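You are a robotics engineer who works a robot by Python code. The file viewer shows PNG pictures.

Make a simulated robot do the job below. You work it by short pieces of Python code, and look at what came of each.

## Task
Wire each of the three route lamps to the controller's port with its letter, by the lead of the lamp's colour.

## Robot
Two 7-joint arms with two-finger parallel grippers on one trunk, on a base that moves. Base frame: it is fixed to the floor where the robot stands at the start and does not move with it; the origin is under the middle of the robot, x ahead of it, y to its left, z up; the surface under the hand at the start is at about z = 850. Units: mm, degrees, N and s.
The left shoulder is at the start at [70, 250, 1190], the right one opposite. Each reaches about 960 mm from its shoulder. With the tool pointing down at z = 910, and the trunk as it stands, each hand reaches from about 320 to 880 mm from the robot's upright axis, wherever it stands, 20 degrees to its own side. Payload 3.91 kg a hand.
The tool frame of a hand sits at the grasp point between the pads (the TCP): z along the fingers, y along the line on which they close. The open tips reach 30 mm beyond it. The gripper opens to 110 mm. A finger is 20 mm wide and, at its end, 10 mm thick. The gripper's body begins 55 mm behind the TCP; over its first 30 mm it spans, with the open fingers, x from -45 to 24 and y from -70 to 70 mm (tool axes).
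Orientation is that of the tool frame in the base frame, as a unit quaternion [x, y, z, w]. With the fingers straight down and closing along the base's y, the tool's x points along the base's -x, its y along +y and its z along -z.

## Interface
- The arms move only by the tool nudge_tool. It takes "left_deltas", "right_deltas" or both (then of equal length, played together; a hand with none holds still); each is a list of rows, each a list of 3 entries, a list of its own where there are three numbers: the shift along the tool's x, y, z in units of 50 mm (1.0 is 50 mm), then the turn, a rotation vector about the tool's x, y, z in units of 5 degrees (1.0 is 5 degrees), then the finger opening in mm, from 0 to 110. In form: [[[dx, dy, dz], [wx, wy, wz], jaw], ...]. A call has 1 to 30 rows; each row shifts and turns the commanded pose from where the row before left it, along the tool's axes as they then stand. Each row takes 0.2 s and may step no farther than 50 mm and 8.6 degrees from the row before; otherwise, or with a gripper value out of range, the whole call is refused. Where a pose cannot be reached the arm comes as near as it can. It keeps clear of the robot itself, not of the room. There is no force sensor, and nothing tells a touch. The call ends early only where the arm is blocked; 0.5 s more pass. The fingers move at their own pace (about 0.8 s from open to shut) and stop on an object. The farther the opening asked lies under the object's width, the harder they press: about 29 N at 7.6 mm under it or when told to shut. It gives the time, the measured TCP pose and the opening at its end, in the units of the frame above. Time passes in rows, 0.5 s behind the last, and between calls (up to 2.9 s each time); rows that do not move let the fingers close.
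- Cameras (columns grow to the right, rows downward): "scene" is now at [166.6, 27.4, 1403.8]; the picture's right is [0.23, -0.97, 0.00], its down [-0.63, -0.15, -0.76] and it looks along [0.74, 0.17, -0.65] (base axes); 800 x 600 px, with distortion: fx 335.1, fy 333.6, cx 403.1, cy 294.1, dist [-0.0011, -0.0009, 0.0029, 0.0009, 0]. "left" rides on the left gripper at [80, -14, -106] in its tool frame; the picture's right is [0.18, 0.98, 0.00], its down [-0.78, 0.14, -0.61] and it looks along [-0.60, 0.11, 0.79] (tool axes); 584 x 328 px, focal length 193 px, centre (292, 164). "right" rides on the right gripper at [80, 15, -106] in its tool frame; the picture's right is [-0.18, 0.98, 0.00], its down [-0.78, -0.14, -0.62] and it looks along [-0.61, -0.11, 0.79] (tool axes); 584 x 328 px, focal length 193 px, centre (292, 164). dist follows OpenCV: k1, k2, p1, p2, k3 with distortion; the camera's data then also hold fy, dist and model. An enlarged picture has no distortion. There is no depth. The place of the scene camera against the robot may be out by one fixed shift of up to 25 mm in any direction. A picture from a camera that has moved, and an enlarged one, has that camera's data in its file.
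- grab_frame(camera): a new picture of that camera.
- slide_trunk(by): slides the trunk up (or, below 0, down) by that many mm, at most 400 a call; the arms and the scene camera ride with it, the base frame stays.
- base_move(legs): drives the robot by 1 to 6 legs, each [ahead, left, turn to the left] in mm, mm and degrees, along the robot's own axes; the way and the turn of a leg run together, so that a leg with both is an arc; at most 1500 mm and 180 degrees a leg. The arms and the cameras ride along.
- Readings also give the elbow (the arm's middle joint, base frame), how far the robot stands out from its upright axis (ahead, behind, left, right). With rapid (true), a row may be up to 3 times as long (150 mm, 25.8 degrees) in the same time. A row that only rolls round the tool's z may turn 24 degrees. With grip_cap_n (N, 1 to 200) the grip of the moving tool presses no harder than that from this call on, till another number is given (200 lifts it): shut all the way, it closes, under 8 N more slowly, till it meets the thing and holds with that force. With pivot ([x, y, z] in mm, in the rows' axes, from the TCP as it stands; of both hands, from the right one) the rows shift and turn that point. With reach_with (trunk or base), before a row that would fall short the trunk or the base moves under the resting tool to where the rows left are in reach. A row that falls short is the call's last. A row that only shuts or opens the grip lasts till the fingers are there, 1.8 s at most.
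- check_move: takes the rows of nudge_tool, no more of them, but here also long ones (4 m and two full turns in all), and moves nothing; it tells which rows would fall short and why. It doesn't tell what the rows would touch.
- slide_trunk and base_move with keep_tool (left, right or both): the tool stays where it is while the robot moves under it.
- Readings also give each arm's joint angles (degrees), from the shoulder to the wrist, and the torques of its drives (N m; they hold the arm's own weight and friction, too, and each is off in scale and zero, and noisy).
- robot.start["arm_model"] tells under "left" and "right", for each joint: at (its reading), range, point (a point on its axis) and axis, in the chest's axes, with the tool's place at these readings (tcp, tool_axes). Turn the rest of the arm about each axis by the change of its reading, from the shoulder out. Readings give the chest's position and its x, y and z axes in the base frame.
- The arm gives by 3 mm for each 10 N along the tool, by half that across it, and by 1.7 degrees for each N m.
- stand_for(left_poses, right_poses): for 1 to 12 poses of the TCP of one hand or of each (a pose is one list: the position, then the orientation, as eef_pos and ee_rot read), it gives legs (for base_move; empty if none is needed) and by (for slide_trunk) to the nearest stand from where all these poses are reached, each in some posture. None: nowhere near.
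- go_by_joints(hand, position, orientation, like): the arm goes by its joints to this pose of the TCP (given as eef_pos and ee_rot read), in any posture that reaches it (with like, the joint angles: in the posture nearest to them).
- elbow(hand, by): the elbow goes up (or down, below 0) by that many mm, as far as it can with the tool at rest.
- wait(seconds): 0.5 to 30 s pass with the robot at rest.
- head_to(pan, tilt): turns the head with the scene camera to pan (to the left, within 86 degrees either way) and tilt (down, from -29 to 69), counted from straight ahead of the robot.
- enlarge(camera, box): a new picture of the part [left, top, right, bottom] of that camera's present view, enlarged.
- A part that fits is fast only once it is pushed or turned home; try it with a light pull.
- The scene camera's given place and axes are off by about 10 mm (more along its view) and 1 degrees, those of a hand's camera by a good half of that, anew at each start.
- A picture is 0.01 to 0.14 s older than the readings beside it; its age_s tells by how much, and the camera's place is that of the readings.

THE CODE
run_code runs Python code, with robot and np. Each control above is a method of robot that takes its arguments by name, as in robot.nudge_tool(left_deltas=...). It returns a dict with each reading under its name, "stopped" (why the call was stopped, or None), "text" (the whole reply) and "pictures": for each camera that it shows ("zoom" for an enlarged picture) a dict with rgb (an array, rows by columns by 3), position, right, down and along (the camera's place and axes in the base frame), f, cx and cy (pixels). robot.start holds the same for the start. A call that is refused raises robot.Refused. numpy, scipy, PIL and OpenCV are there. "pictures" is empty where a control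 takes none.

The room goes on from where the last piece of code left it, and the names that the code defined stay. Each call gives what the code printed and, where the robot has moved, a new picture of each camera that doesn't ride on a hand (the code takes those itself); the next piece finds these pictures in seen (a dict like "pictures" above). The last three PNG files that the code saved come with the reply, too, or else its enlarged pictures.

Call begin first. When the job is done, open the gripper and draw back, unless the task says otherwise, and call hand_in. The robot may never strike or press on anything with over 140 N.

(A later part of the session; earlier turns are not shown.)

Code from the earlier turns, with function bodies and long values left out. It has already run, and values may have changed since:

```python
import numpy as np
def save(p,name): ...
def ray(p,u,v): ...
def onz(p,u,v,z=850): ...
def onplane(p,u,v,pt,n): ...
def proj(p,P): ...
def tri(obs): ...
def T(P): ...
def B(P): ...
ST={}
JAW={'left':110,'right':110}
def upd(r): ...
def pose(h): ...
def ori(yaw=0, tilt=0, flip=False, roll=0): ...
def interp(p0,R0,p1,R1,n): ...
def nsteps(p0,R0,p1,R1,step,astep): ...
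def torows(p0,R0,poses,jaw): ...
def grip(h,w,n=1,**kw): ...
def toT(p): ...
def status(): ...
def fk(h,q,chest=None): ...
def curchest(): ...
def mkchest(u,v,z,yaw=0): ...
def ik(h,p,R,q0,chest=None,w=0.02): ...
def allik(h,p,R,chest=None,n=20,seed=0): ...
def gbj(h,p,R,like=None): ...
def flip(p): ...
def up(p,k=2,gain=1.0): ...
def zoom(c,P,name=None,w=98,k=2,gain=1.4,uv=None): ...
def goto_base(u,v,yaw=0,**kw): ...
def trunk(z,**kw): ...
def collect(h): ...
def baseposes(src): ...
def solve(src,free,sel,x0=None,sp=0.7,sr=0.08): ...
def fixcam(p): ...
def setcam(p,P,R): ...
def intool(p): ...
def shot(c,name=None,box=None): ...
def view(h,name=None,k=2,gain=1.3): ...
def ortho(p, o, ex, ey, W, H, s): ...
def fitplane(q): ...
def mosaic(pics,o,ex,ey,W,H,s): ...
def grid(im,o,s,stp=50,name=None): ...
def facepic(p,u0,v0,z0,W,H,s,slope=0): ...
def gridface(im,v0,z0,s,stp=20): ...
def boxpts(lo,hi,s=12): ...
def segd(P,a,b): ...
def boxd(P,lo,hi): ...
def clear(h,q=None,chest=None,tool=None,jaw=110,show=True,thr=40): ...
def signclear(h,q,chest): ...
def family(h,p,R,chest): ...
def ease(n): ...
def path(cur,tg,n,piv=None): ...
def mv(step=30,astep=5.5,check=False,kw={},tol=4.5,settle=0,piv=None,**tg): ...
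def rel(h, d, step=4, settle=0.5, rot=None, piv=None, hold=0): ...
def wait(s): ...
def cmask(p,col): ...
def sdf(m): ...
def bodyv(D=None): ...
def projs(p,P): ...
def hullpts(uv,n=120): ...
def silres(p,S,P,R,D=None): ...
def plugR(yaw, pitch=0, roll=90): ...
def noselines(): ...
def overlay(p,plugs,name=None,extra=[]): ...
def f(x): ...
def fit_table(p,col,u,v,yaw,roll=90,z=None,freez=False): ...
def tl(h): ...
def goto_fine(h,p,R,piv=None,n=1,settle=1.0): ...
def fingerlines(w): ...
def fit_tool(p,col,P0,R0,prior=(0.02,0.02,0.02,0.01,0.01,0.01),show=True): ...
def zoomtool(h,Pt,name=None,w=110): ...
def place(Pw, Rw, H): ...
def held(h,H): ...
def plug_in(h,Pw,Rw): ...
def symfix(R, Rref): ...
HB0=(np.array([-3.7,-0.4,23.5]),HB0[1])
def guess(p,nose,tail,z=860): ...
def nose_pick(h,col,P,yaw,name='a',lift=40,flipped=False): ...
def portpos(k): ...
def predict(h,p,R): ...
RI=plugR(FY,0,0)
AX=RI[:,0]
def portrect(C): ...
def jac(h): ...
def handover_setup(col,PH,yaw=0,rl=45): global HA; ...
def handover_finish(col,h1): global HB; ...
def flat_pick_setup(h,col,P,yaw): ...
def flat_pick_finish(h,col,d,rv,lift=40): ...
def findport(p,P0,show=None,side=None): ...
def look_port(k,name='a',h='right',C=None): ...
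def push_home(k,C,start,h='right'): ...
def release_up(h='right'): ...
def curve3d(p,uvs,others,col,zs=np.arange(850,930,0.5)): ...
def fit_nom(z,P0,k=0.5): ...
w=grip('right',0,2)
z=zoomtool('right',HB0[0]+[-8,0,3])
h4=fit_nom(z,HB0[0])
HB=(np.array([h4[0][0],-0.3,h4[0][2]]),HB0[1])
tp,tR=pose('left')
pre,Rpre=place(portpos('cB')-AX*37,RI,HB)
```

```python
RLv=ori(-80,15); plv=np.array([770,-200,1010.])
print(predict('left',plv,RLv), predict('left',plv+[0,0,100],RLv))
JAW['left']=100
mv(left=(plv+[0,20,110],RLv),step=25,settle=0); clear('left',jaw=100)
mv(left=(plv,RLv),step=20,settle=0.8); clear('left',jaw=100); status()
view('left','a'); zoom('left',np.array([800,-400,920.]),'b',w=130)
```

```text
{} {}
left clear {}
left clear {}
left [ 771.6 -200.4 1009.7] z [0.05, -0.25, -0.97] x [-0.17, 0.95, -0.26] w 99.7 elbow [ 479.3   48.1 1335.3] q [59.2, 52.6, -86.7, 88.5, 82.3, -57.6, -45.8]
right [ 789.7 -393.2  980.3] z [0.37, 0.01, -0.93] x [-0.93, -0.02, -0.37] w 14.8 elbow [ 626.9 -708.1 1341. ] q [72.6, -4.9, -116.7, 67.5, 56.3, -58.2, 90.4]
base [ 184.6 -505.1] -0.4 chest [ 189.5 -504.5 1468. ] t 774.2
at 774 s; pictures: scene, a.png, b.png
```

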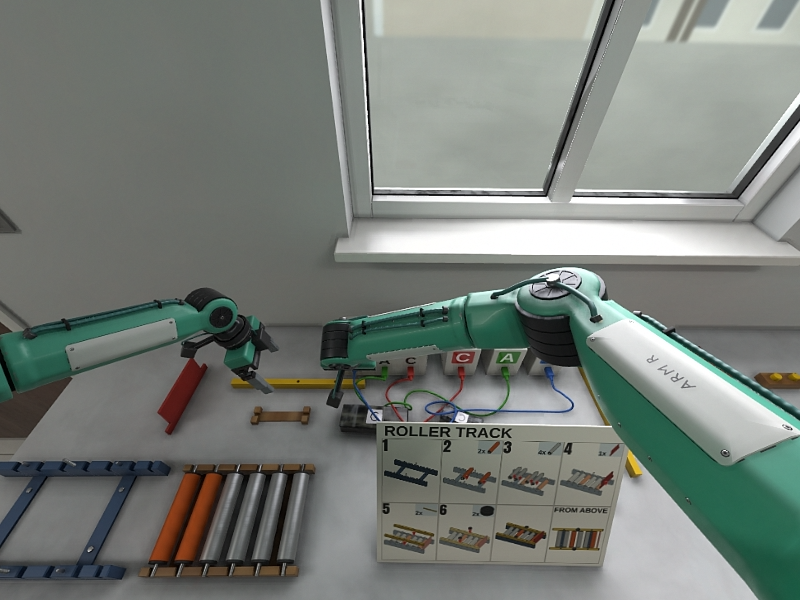

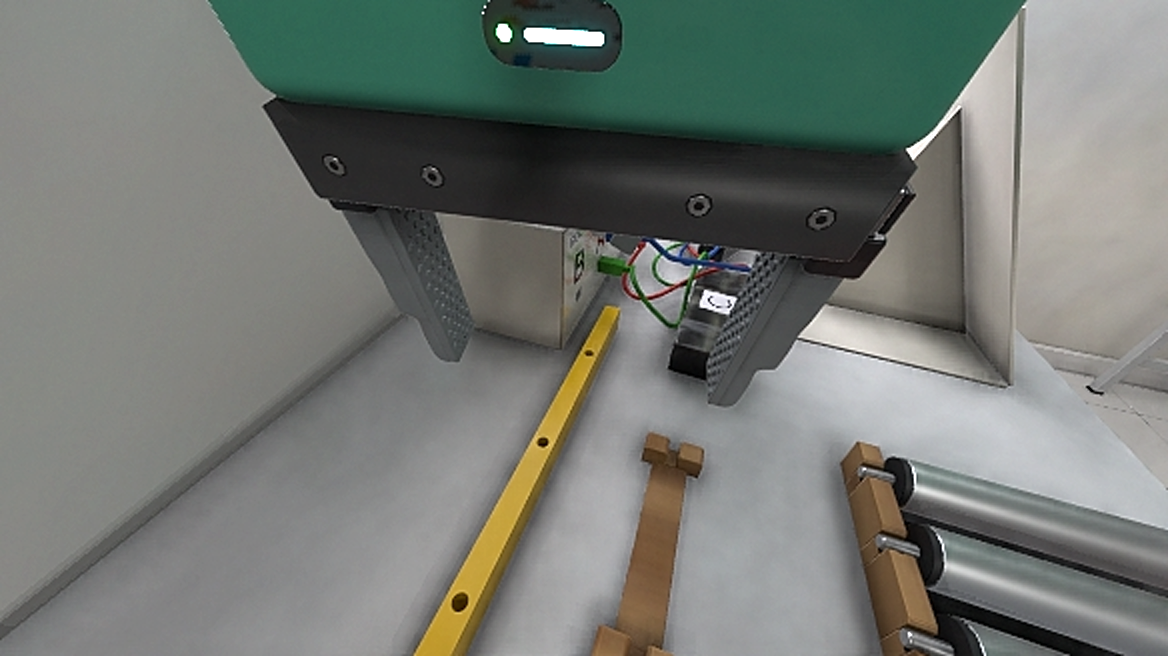

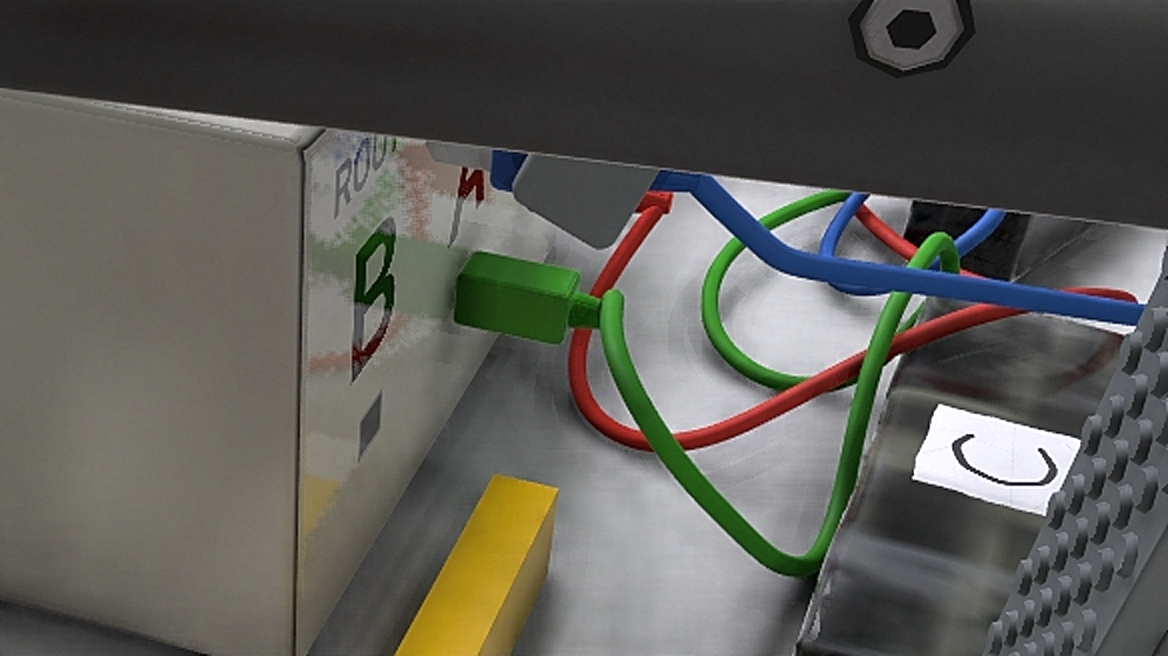

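```python
zl=zoom('left',np.array([790,-410,890.]),'b',w=110)
zr=zoom('right',np.array([790,-410,890.]),'a',w=150)
print(zl.keys())
```

```text
dict_keys(['position', 'right', 'down', 'along', 'f', 'cx', 'cy', 'age_s', 'rgb', 'cam', 'tool', 'flipped'])
at 774 s; pictures: b.png, a.png
```

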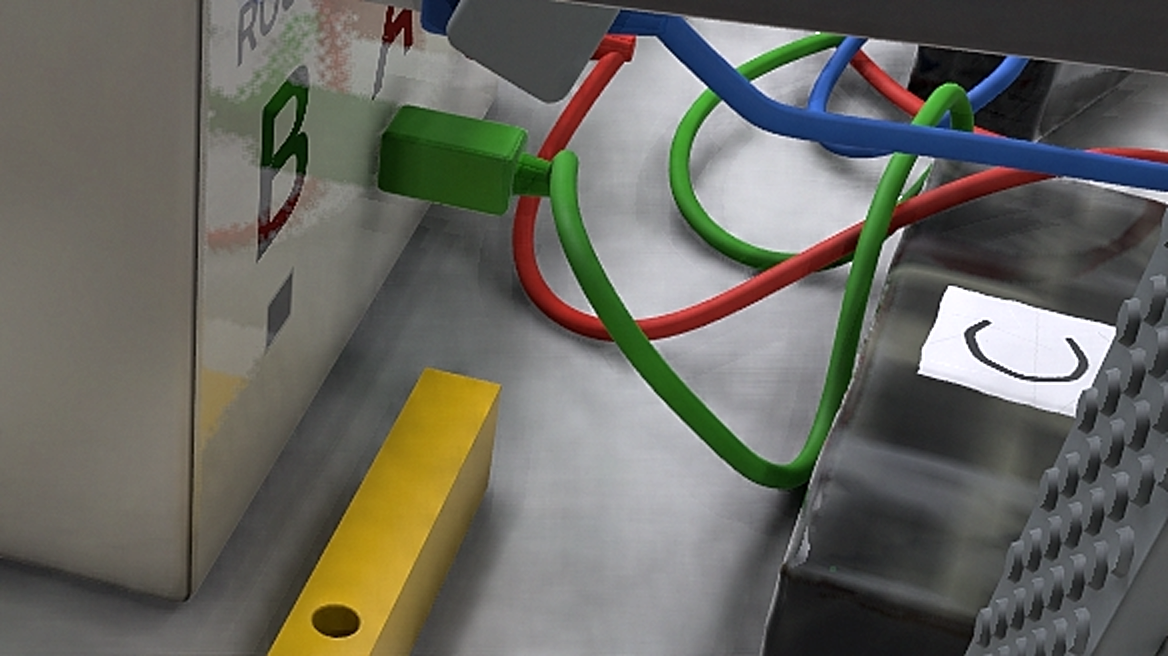

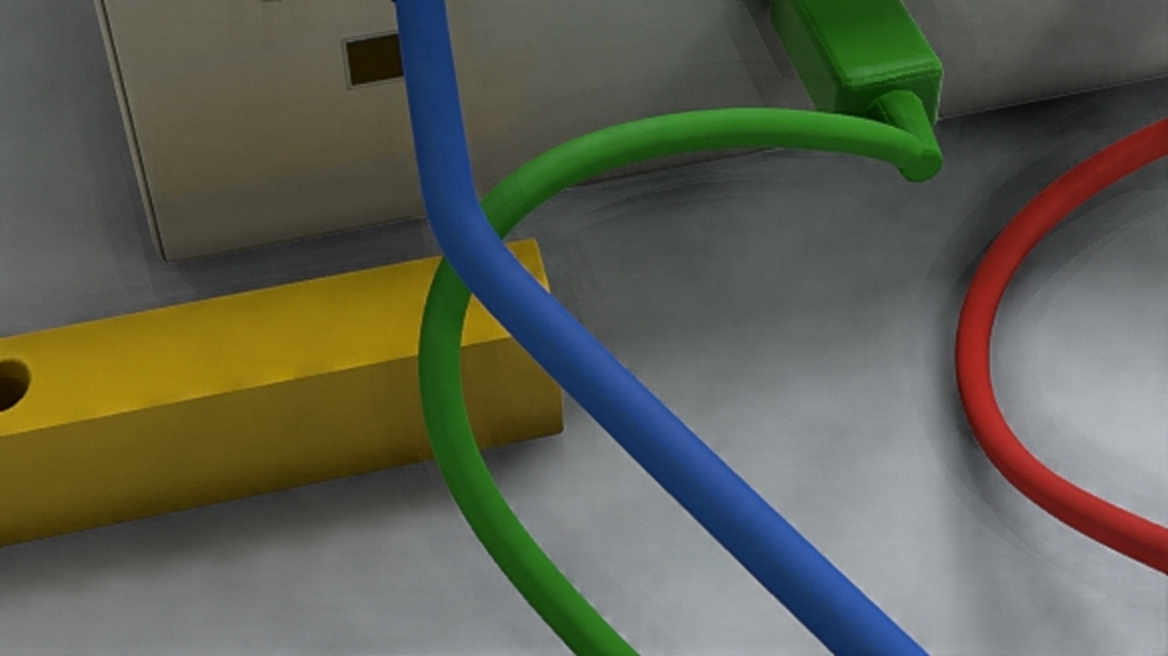

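```python
def _ray(p,uv): 
    d=p['along']+p['right']*(uv[0]-p['cx'])/p['f']+p['down']*(uv[1]-p['cy'])/p['f']; return d/np.linalg.norm(d)
def _tri(p,a,q,b):
    d1,d2=_ray(p,a),_ray(q,b); A=np.c_[d1,-d2]; t=np.linalg.lstsq(A,q['position']-p['position'],rcond=None)[0]
    P1=p['position']+t[0]*d1; P2=q['position']+t[1]*d2; return (P1+P2)/2,np.linalg.norm(P1-P2)
Lp=np.array([(565,165),(566,210),(582,258),(612,312),(650,366),(700,420),(750,462),(780,476)],float)
Ld=np.vstack([np.linspace(Lp[i],Lp[i+1],15) for i in range(len(Lp)-1)])
for b in [(920,158),(840,133),(740,128),(640,140),(560,167),(500,210),(450,290),(440,370),(455,460),(500,540),(600,645)]:
    r=[_tri(zl,a,zr,b) for a in Ld]; i=np.argmin([x[1] for x in r]); print(b,Ld[i].round(),r[i][0].round(1),round(r[i][1],1))
print('rail corner',_tri(zl,(500,384),zr,(563,335)), 'port',_tri(zl,(280,308),zr,(378,60)))
```

```text
(920, 158) [565. 175.] [ 805.2 -461.5  890.6] 0.2
(840, 133) [565. 165.] [ 803.3 -448.8  899.8] 0.5
(740, 128) [565. 165.] [ 800.4 -433.9  907.7] 0.2
(640, 140) [565. 178.] [ 797.2 -420.   912.5] 0.2
(560, 167) [566. 207.] [ 794.5 -409.4  912.9] 0.2
(500, 210) [575. 237.] [ 790.6 -401.3  912. ] 0.1
(450, 290) [597. 285.] [ 784.3 -394.   907.9] 0.2
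(440, 370) [623. 327.] [ 778.3 -391.6  902.3] 0.2
(455, 460) [654. 370.] [ 772.  -391.9  895.2] 0.2
(500, 540) [682. 401.] [ 766.5 -395.7  887.9] 0.3
(600, 645) [721. 438.] [ 759.5 -405.3  875.7] 0.2
rail corner (array([ 801.8, -410.2,  871.8]), np.float64(1.1335006456897563)) port (array([ 839.8, -390.1,  890.5]), np.float64(0.708727239444956))
at 774 s; pictures: none, as the robot has not moved
```

```python
pre,Rpre=place(portpos('cB')-AX*32,RI,HB); print(pre)
mv(right=(np.array([pre[0],pre[1]+1,945]),Rpre),step=6,settle=0.7); clear('right'); status()
zl=zoom('left',np.array([800,-400,905.]),'b',w=100)
d,C=look_port('cB','a'); print(C)
```

```text
[ 794.9 -391.7  911.2]
right clear {'ctrl-fing': 26}
left [ 771.6 -200.4 1009.7] z [0.05, -0.25, -0.97] x [-0.17, 0.95, -0.26] w 99.7 elbow [ 479.3   48.1 1335.3] q [59.2, 52.6, -86.7, 88.5, 82.3, -57.6, -45.8]
right [ 795.4 -389.5  943.1] z [0.37, 0.01, -0.93] x [-0.93, -0.02, -0.37] w 14.8 elbow [ 615.5 -695.2 1316.2] q [68.4, -6.9, -117.0, 60.6, 55.1, -55.4, 88.0]
base [ 184.6 -505.1] -0.4 chest [ 189.5 -504.4 1468. ] t 776.5
port [839.56, -398.19, 889.9] size 22.0 4.17
tip-port [-4.65, 8.74, 33.56] ypr [1.3 0.  0. ] w 14.8
[ 839.6 -398.2  889.9]
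at 777 s; pictures: scene, b.png, a.png
```

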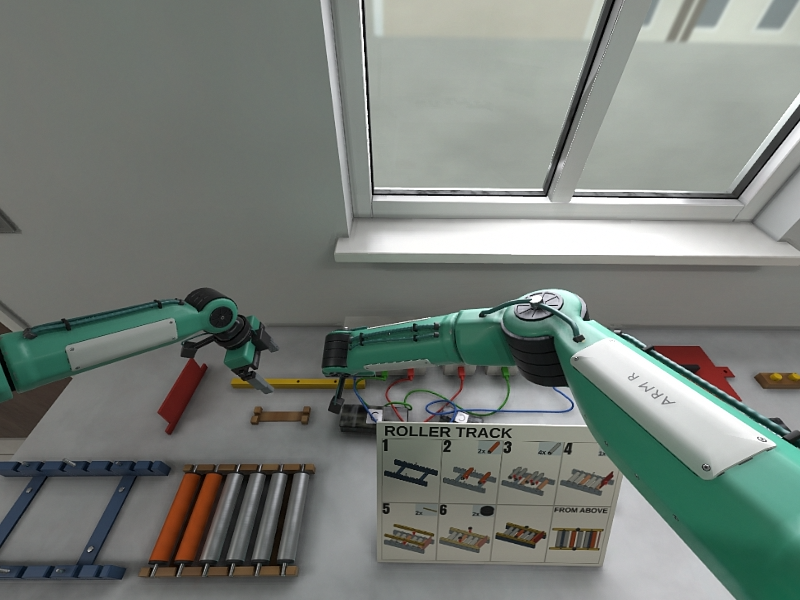

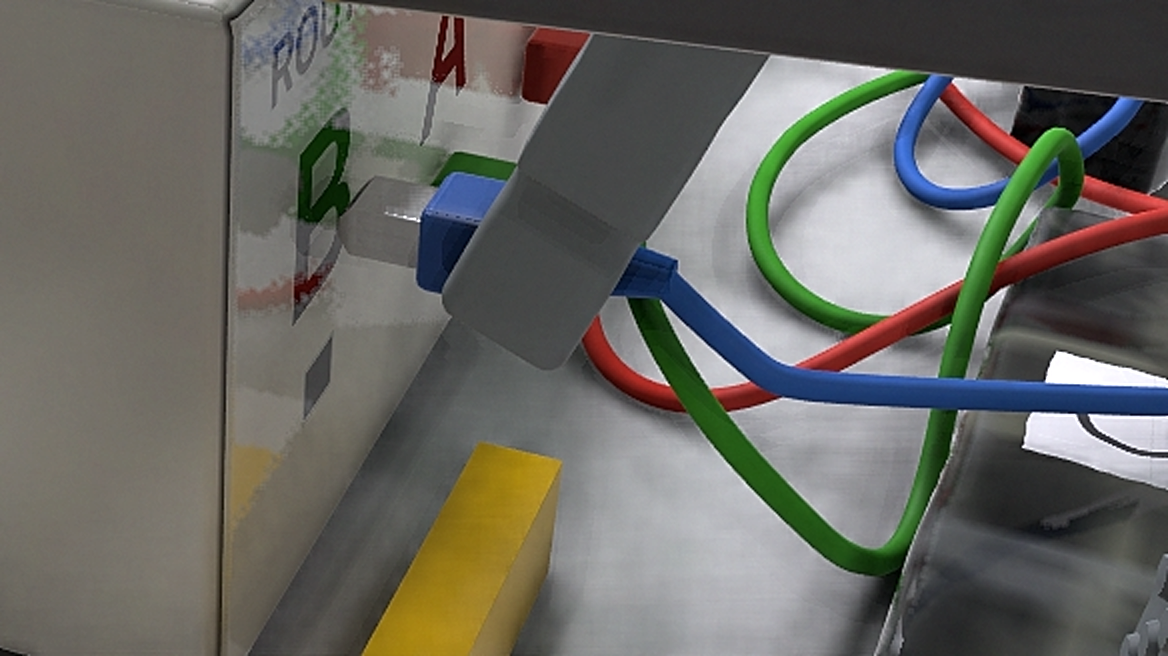

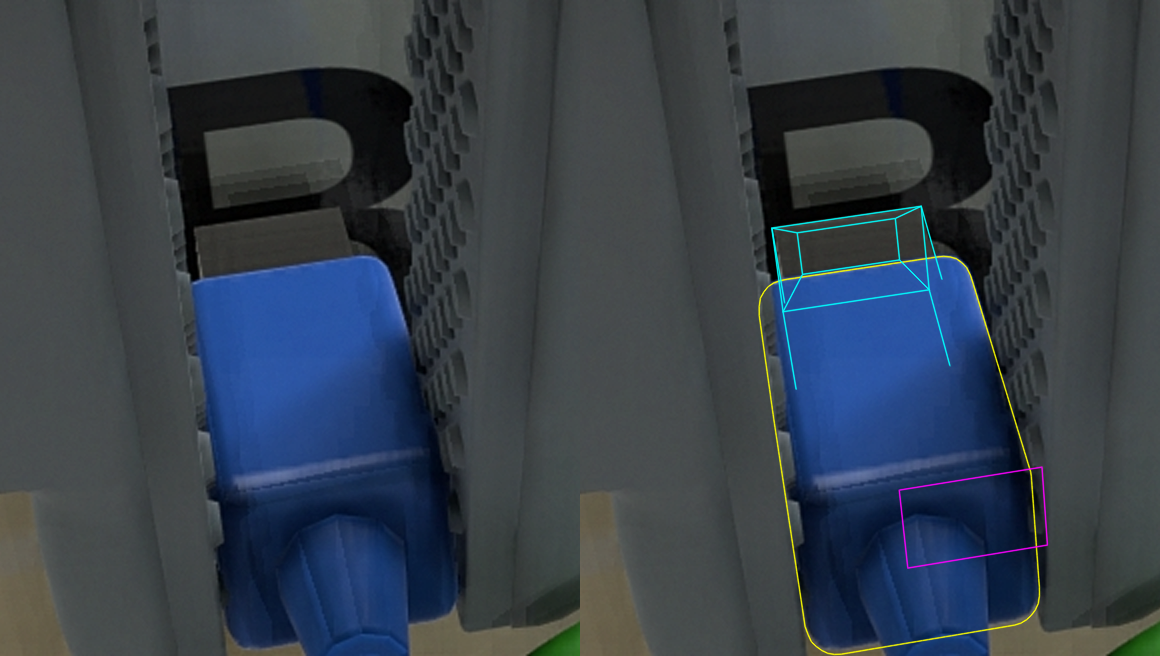

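```python
rel('right',[0,0,-16],step=3,settle=0.6); clear('right')
zl=zoom('left',np.array([800,-400,900.]),'c',w=100)
print(ST['right_joint torques'])
rel('right',[0,0,-14],step=2.5,settle=0.7); clear('right'); status()
print(ST['right_joint torques'])
zl=zoom('left',np.array([800,-400,895.]),'b',w=100)
d,C=look_port('cB','a'); print(C)
```

```text
right clear {'ctrl-body': 36, 'ctrl-fing': 25, 'rail-fing': 27}
[22.74, -2.83, 6.52, 0.88, -0.17, -0.08, -0.04]
right clear {'ctrl-body': 28, 'ctrl-fing': 25, 'rail-fing': 12}
left [ 771.6 -200.4 1009.7] z [0.05, -0.25, -0.97] x [-0.17, 0.95, -0.26] w 99.7 elbow [ 476.    46.4 1338.8] q [59.1, 52.5, -86.7, 88.4, 82.2, -57.5, -45.8]
right [ 794.2 -390.1  913.9] z [0.37, 0.01, -0.93] x [-0.93, -0.02, -0.37] w 14.8 elbow [ 606.1 -679.3 1297.3] q [65.2, -8.7, -118.4, 55.0, 54.7, -52.4, 86.7]
base [ 184.6 -505.1] -0.4 chest [ 190.4 -504.2 1471.4] t 781.1
[22.01, -4.02, 5.34, -0.19, -0.18, 0.0, 0.0]
port [839.37, -389.94, 888.66] size 12.42 13.83
tip-port [-4.93, 0.25, 4.78] ypr [ 1.2 -0.   0. ] w 14.8
[ 839.4 -389.9  888.7]
at 781 s; pictures: scene, c.png, b.png, a.png
```

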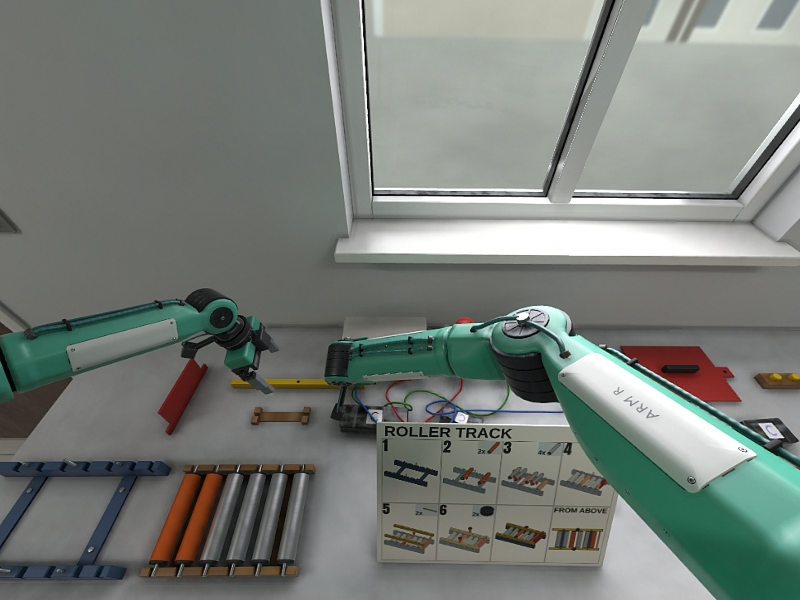

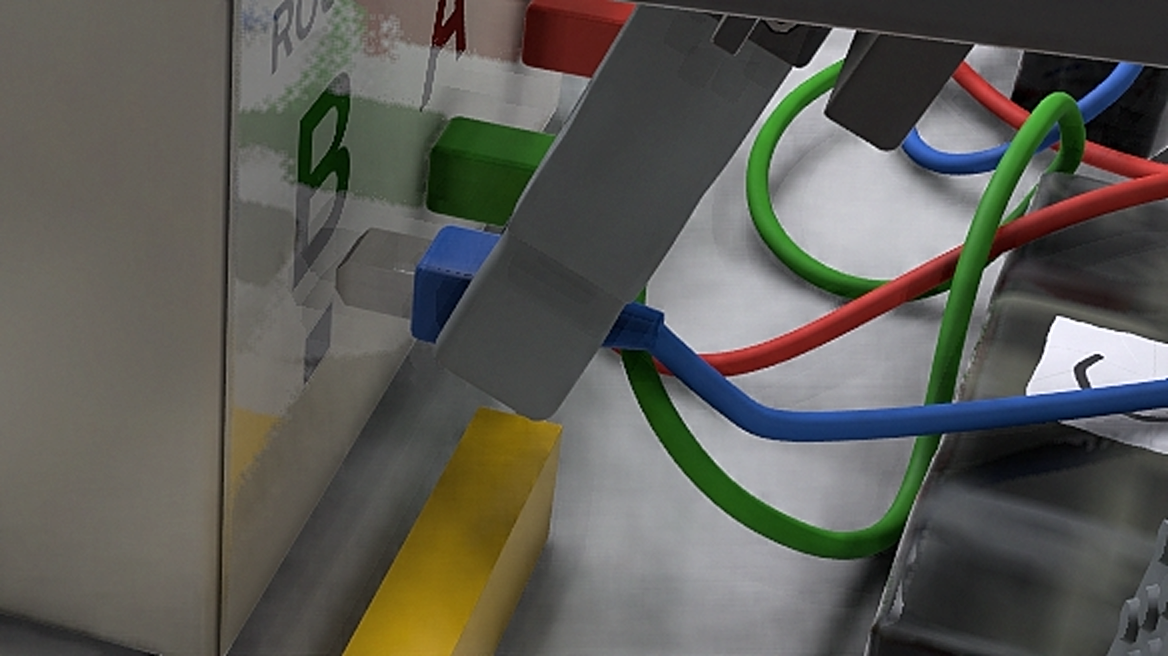

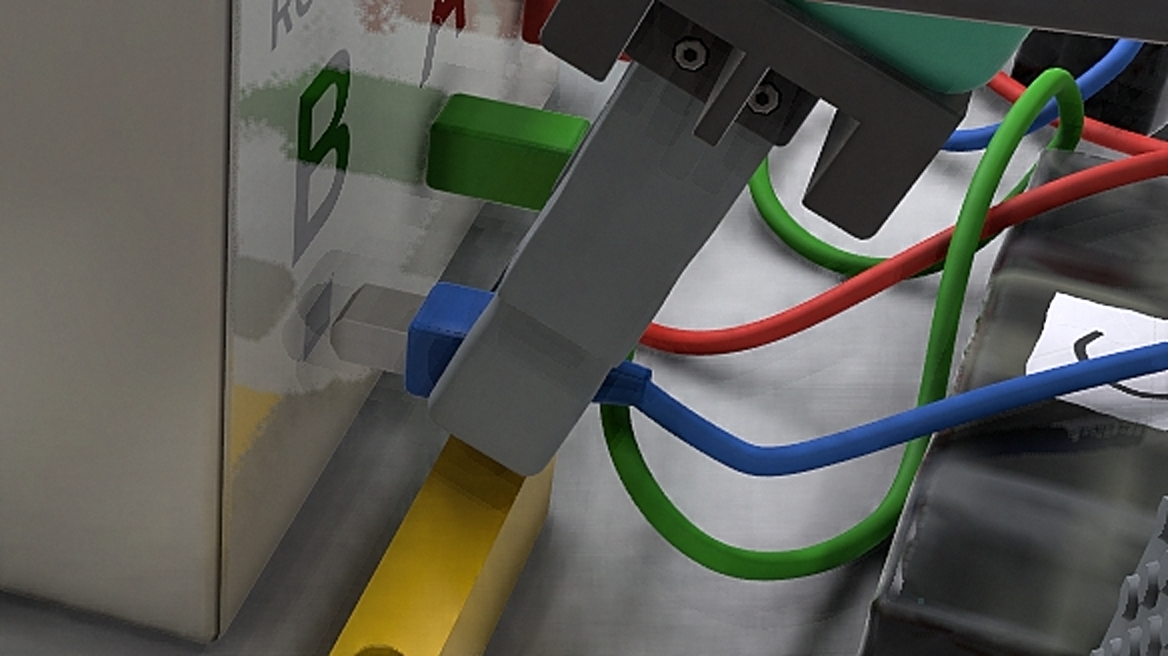

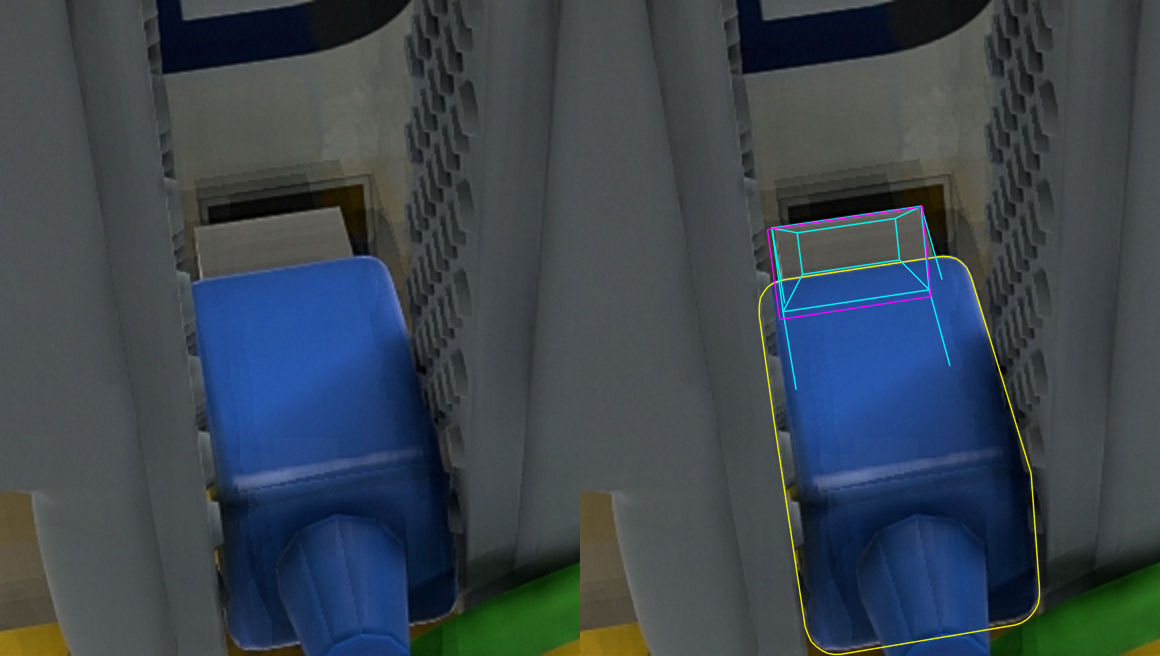

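```python
C=C+np.array([0,-1.9,2.0])
d,_=look_port('cB','c',C=C)
zr=zoom('right',np.array([790,-400,885.]),'b',w=150)
rel('right',RI@np.array([0,-d[1],-d[2]]),step=1.5,settle=0.8); clear('right')
d,_=look_port('cB','a',C=C)
```

```text
tip-port [-4.88, 2.15, 2.78] ypr [ 1.2 -0.   0. ] w 14.8
right clear {'ctrl-body': 26, 'ctrl-fing': 25, 'rail-fing': 9}
tip-port [-4.48, 0.68, -1.03] ypr [1.3 0.1 0. ] w 14.8
at 783 s; pictures: scene, c.png, b.png, a.png
```

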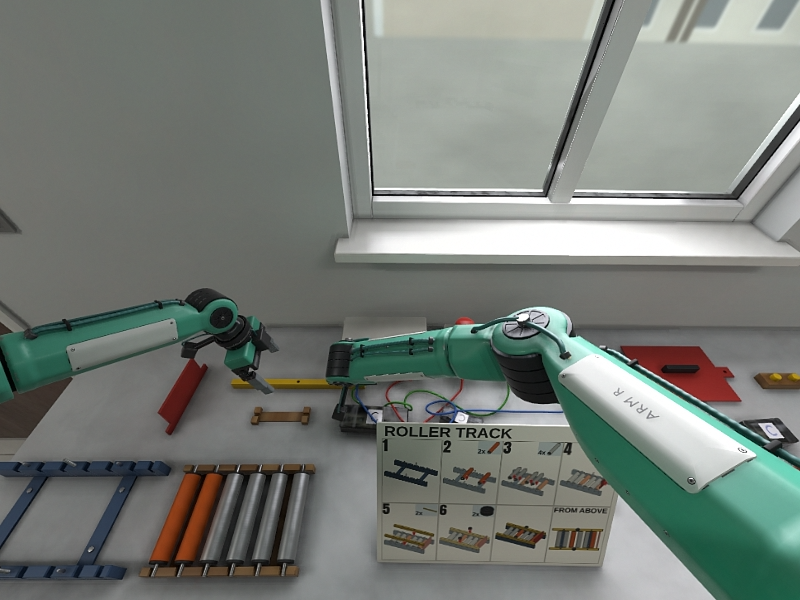

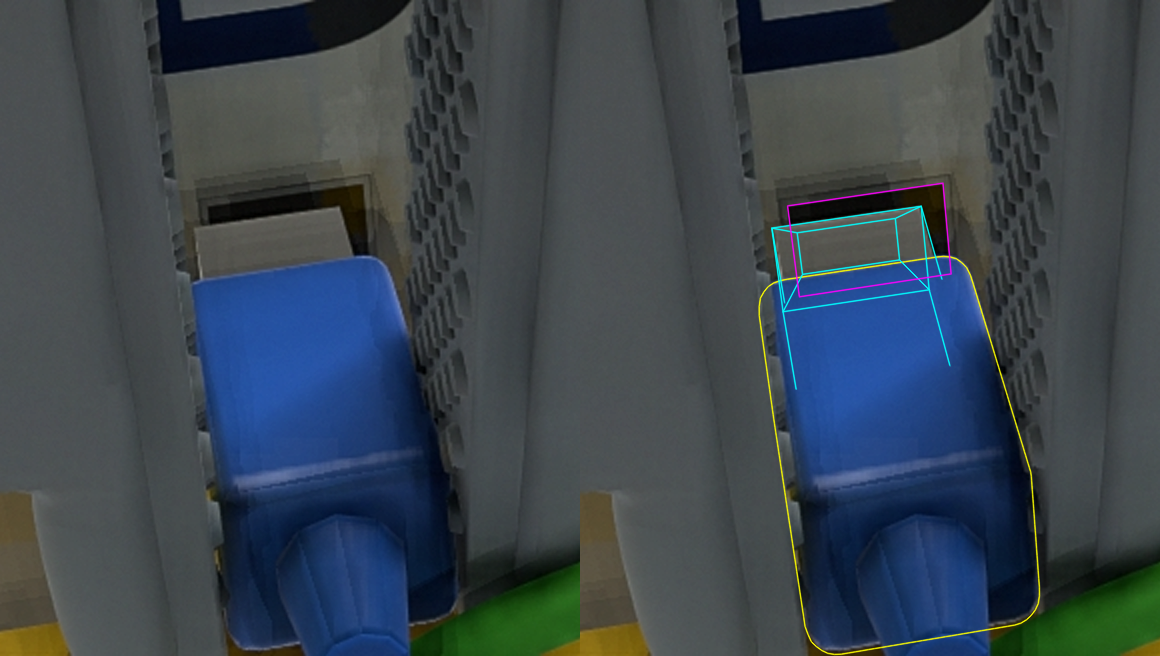

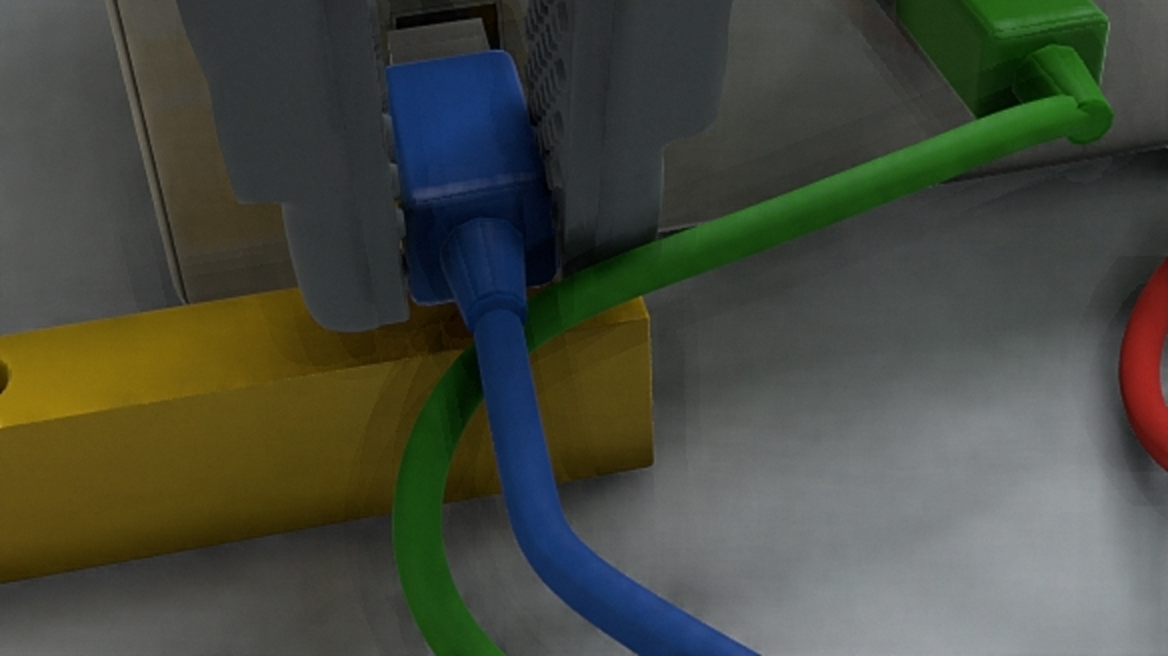

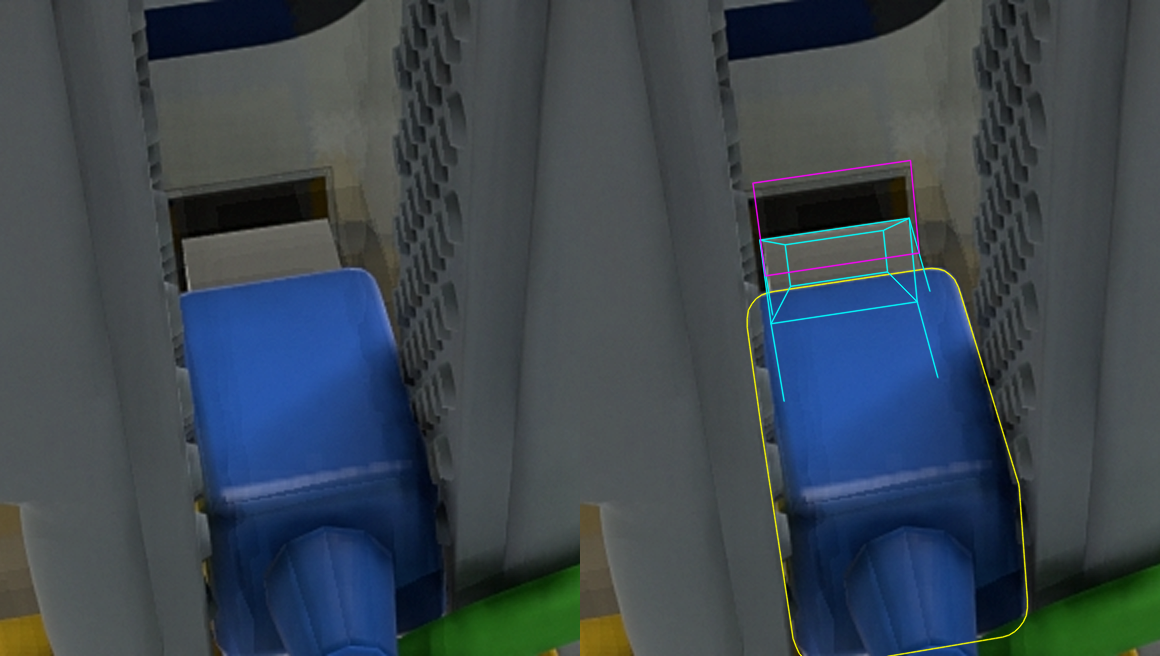

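```python
C=C+np.array([0,0.3,-0.9])
rel('right',RI@np.array([2.5,0,-0.3]),settle=0.6)
d,_=look_port('cB','c',C=C)
rel('right',RI@np.array([7,0,0]),step=1.5,settle=0.7)
d,_=look_port('cB','a',C=C); print(ST['right_joint torques']); clear('right')
zl=zoom('left',np.array([810,-400,895.]),'b',w=100)
```

```text
tip-port [-2.38, 0.15, 0.93] ypr [1.2 0.  0. ] w 14.8
tip-port [3.74, 0.44, 0.16] ypr [ 1.2  0.1 -0. ] w 14.8
[23.67, -2.58, 5.86, -0.6, -0.54, 0.16, 0.0]
right clear {'ctrl-body': 19, 'ctrl-fing': 17, 'rail-fing': 8}
at 786 s; pictures: scene, c.png, a.png, b.png
```

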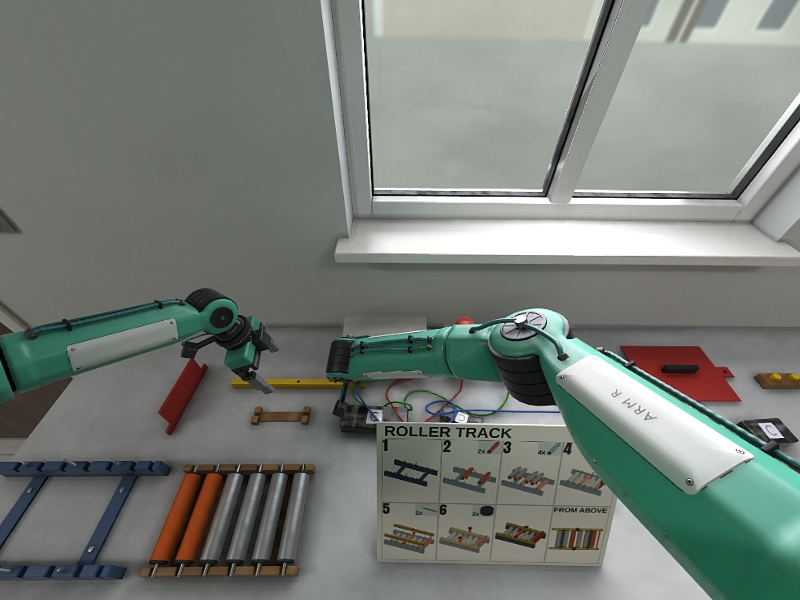

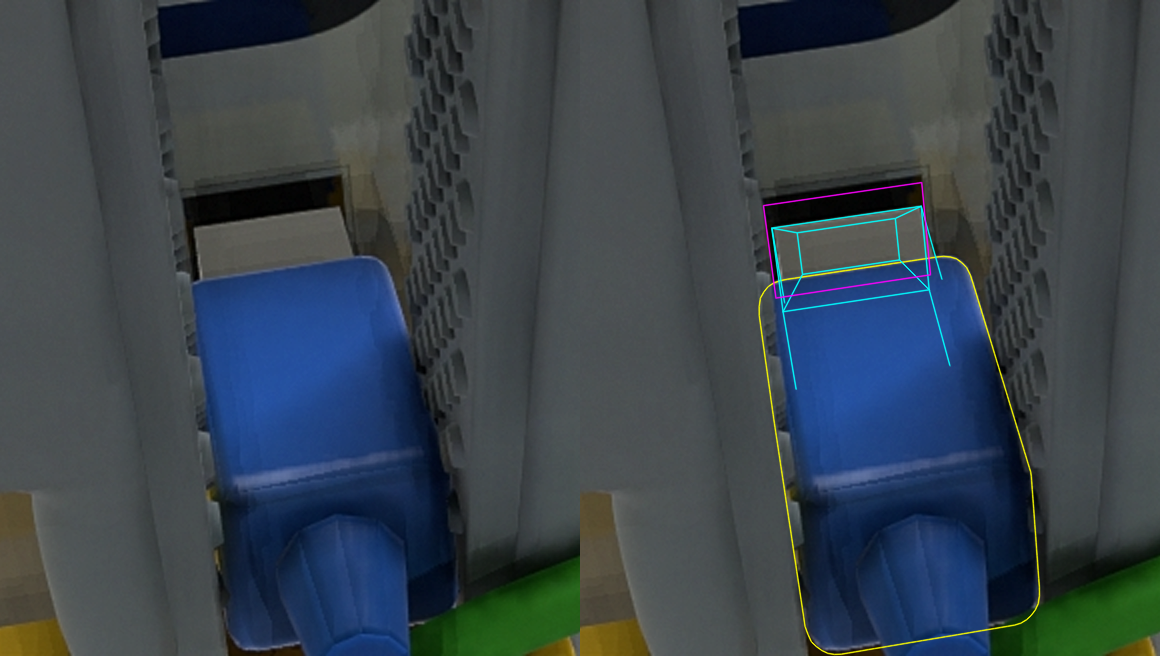

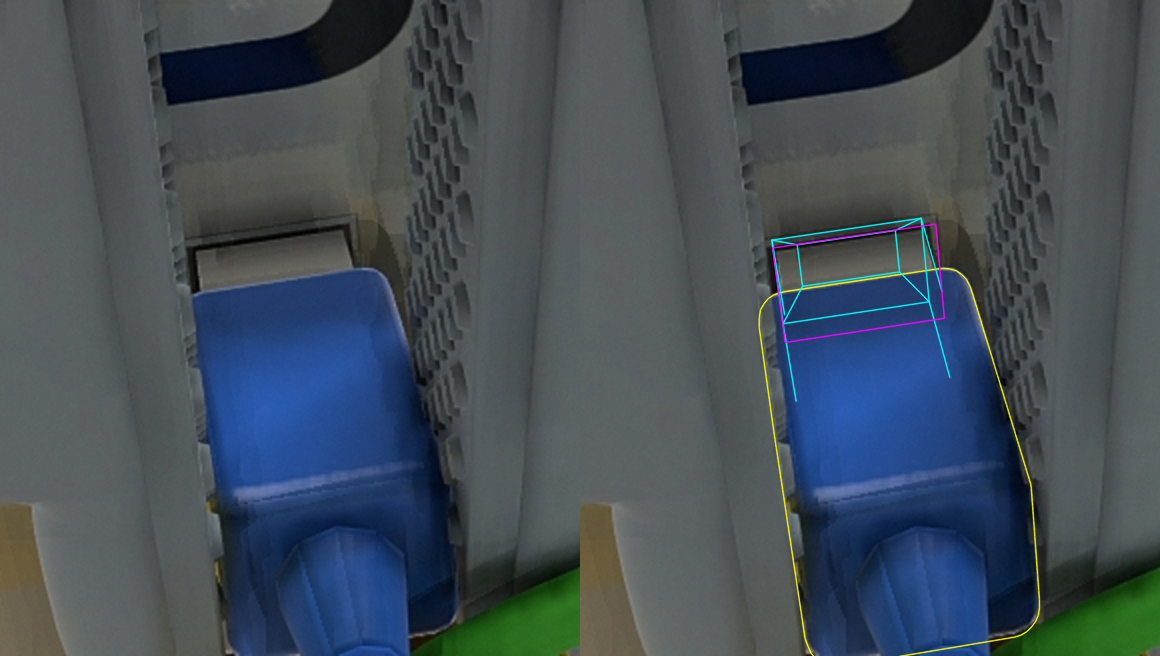

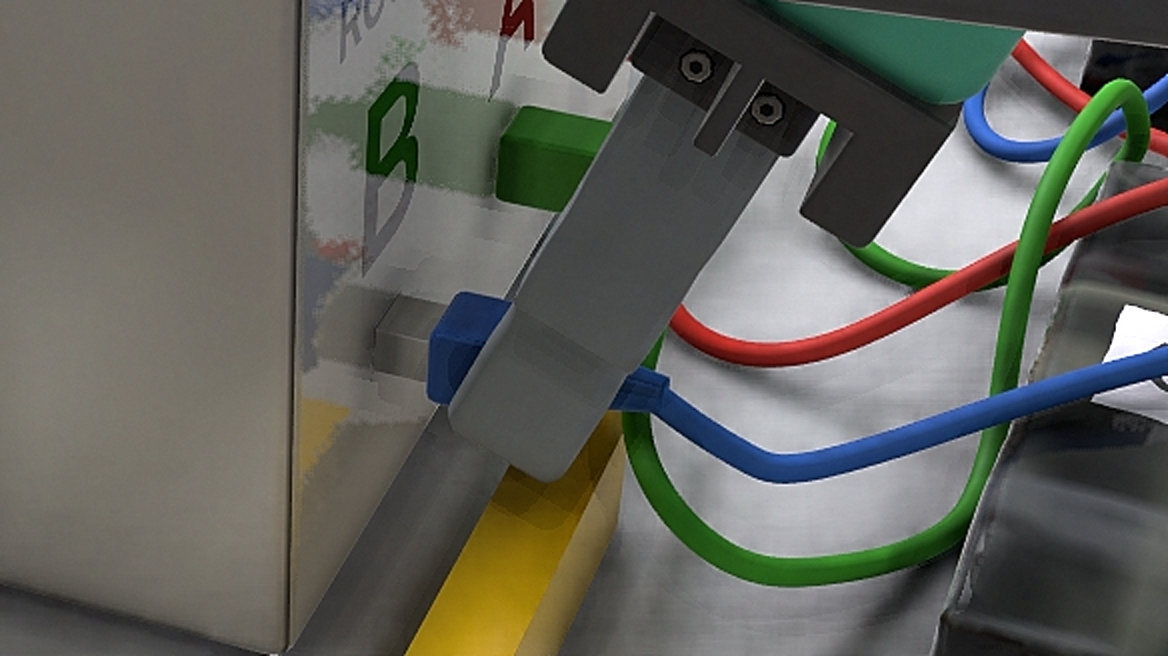

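```python
push_home('cB',C,4.6)
d,_=look_port('cB','a',C=C)
zl=zoom('left',np.array([815,-400,895.]),'c',w=100)
```

```text
tip-port [6.9, 1.13, 0.55] ypr [ 1.   0.2 -0.1] w 14.8
 cmd 9.6 [25.95, -3.04, 6.36, -1.76, -1.05, 0.58, -0.04]
tip-port [8.33, 0.31, 0.64] ypr [ 1.   0.4 -0.1] w 14.8
 cmd 13.6 [28.11, -3.48, 6.44, -2.38, -1.6, 1.08, -0.05]
tip-port [12.29, 0.62, 1.08] ypr [ 1.   0.5 -0.1] w 14.8
 cmd 16.6 [27.37, -3.55, 6.31, -1.51, -1.44, 0.99, 0.09]
tip-port [12.76, 0.4, 0.43] ypr [ 1.1  0.5 -0.2] w 14.8
 cmd 19.6 [29.33, -2.81, 6.73, -3.98, -2.04, 1.23, -0.03]
tip-port [13.04, 1.04, 0.68] ypr [ 1.1  0.9 -0.3] w 14.8
 cmd 22.1 [33.16, -1.99, 7.91, -6.44, -2.95, 1.98, 0.08]
tip-port [12.27, 1.29, 1.08] ypr [ 1.4 -0.3  0.2] w 14.8
 pull [20.01, -2.99, 3.77, 1.77, 0.32, -0.47, 0.2]
tip-port [12.87, 0.79, 0.59] ypr [1.3 0.1 0. ] w 14.8
at 797 s; pictures: scene, b.png, a.png, c.png
```

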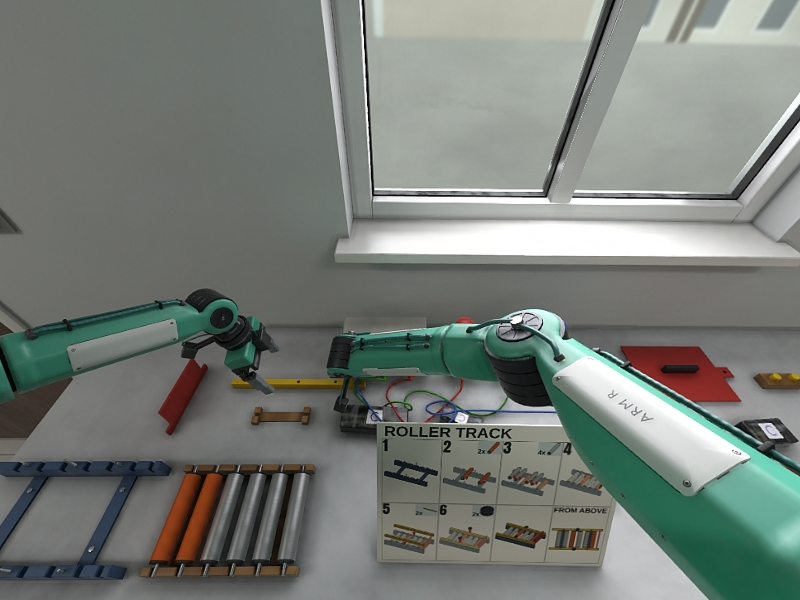

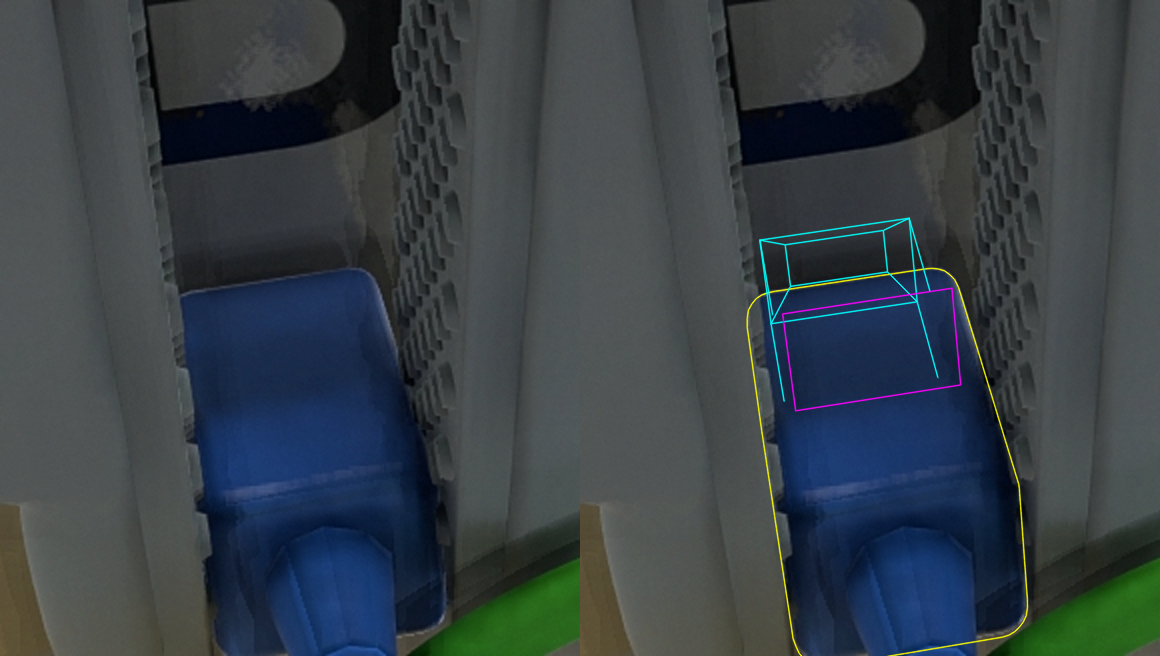

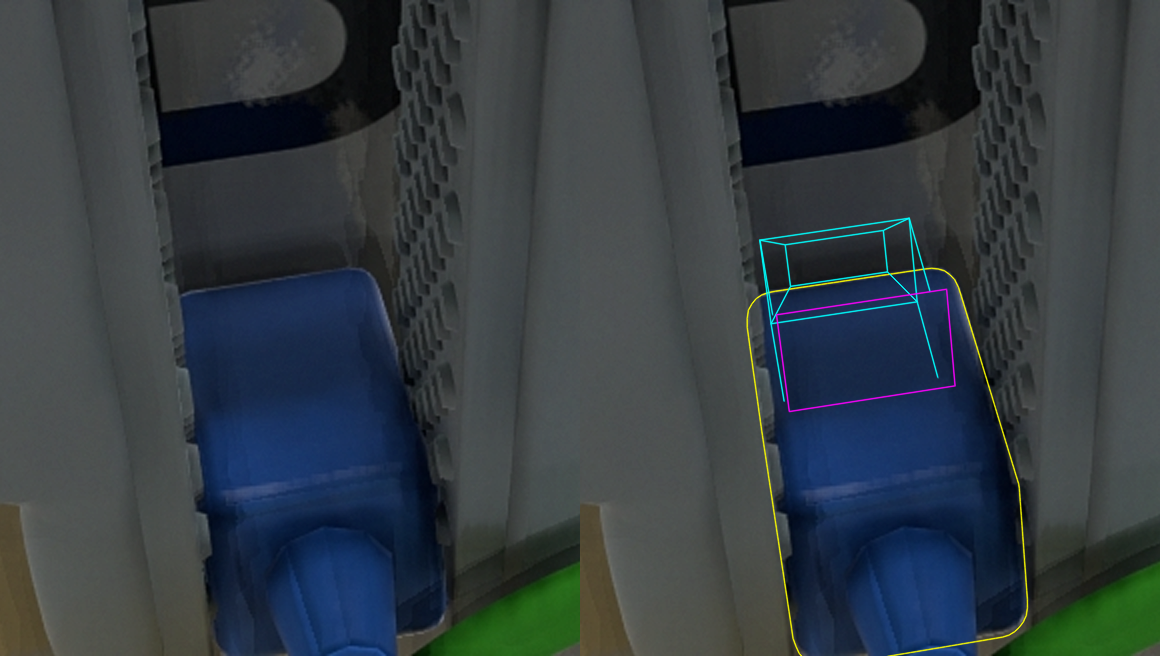

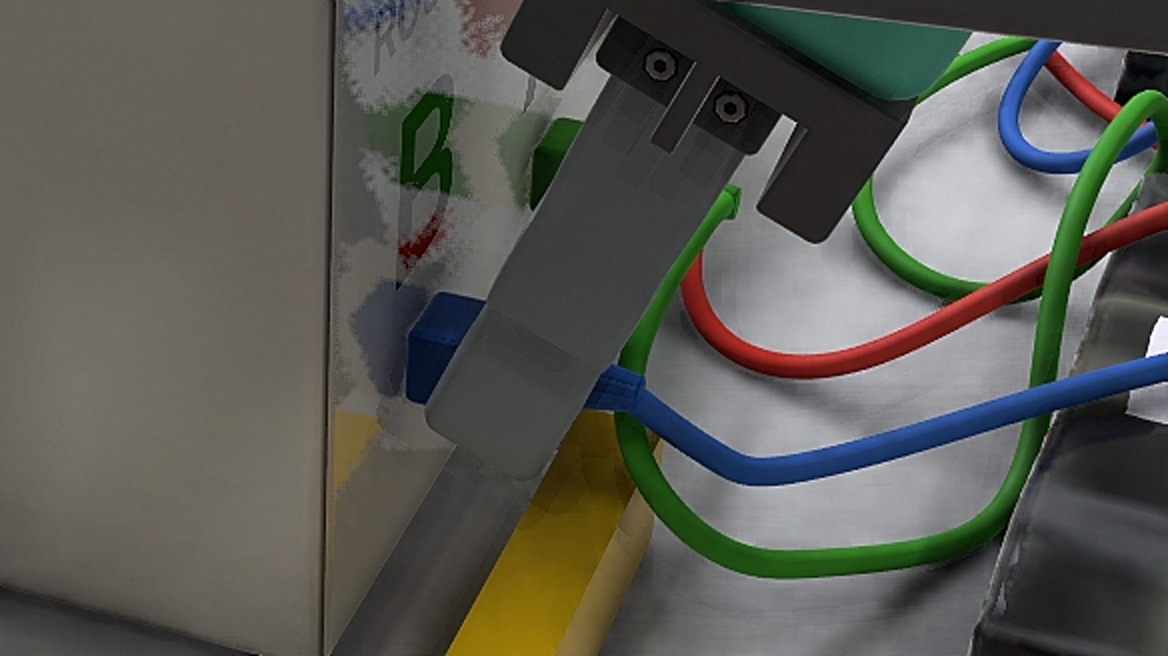

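```python
grip('right',30,2)
rel('right',[-3,0,30],step=5,settle=0.5); clear('right',jaw=32)
zl=zoom('left',np.array([815,-400,895.]),'c',w=100)
rel('right',[-14,0,50],step=10,settle=0.8); clear('right',jaw=32)
zl=zoom('left',np.array([815,-430,892.]),'b',w=80)
view('right','a'); status()
```

```text
right clear {'ctrl-body': 37, 'ctrl-fing': 12, 'rail-fing': 36}
right clear {'ctrl-fing': 25}
left [ 769.9 -201.2 1010.1] z [0.05, -0.25, -0.97] x [-0.17, 0.95, -0.26] w 99.7 elbow [ 478.5   47.3 1337.8] q [59.1, 52.5, -86.7, 88.4, 82.2, -57.4, -45.8]
right [ 797.6 -392.3  990. ] z [0.37, 0.01, -0.93] x [-0.93, -0.02, -0.37] w 30.1 elbow [ 631.1 -707.  1345.4] q [72.8, -4.6, -115.3, 67.1, 56.9, -58.8, 88.6]
base [ 184.6 -505.1] -0.4 chest [ 189.8 -503.7 1471.3] t 802.7
at 803 s; pictures: scene, c.png, b.png, a.png
```

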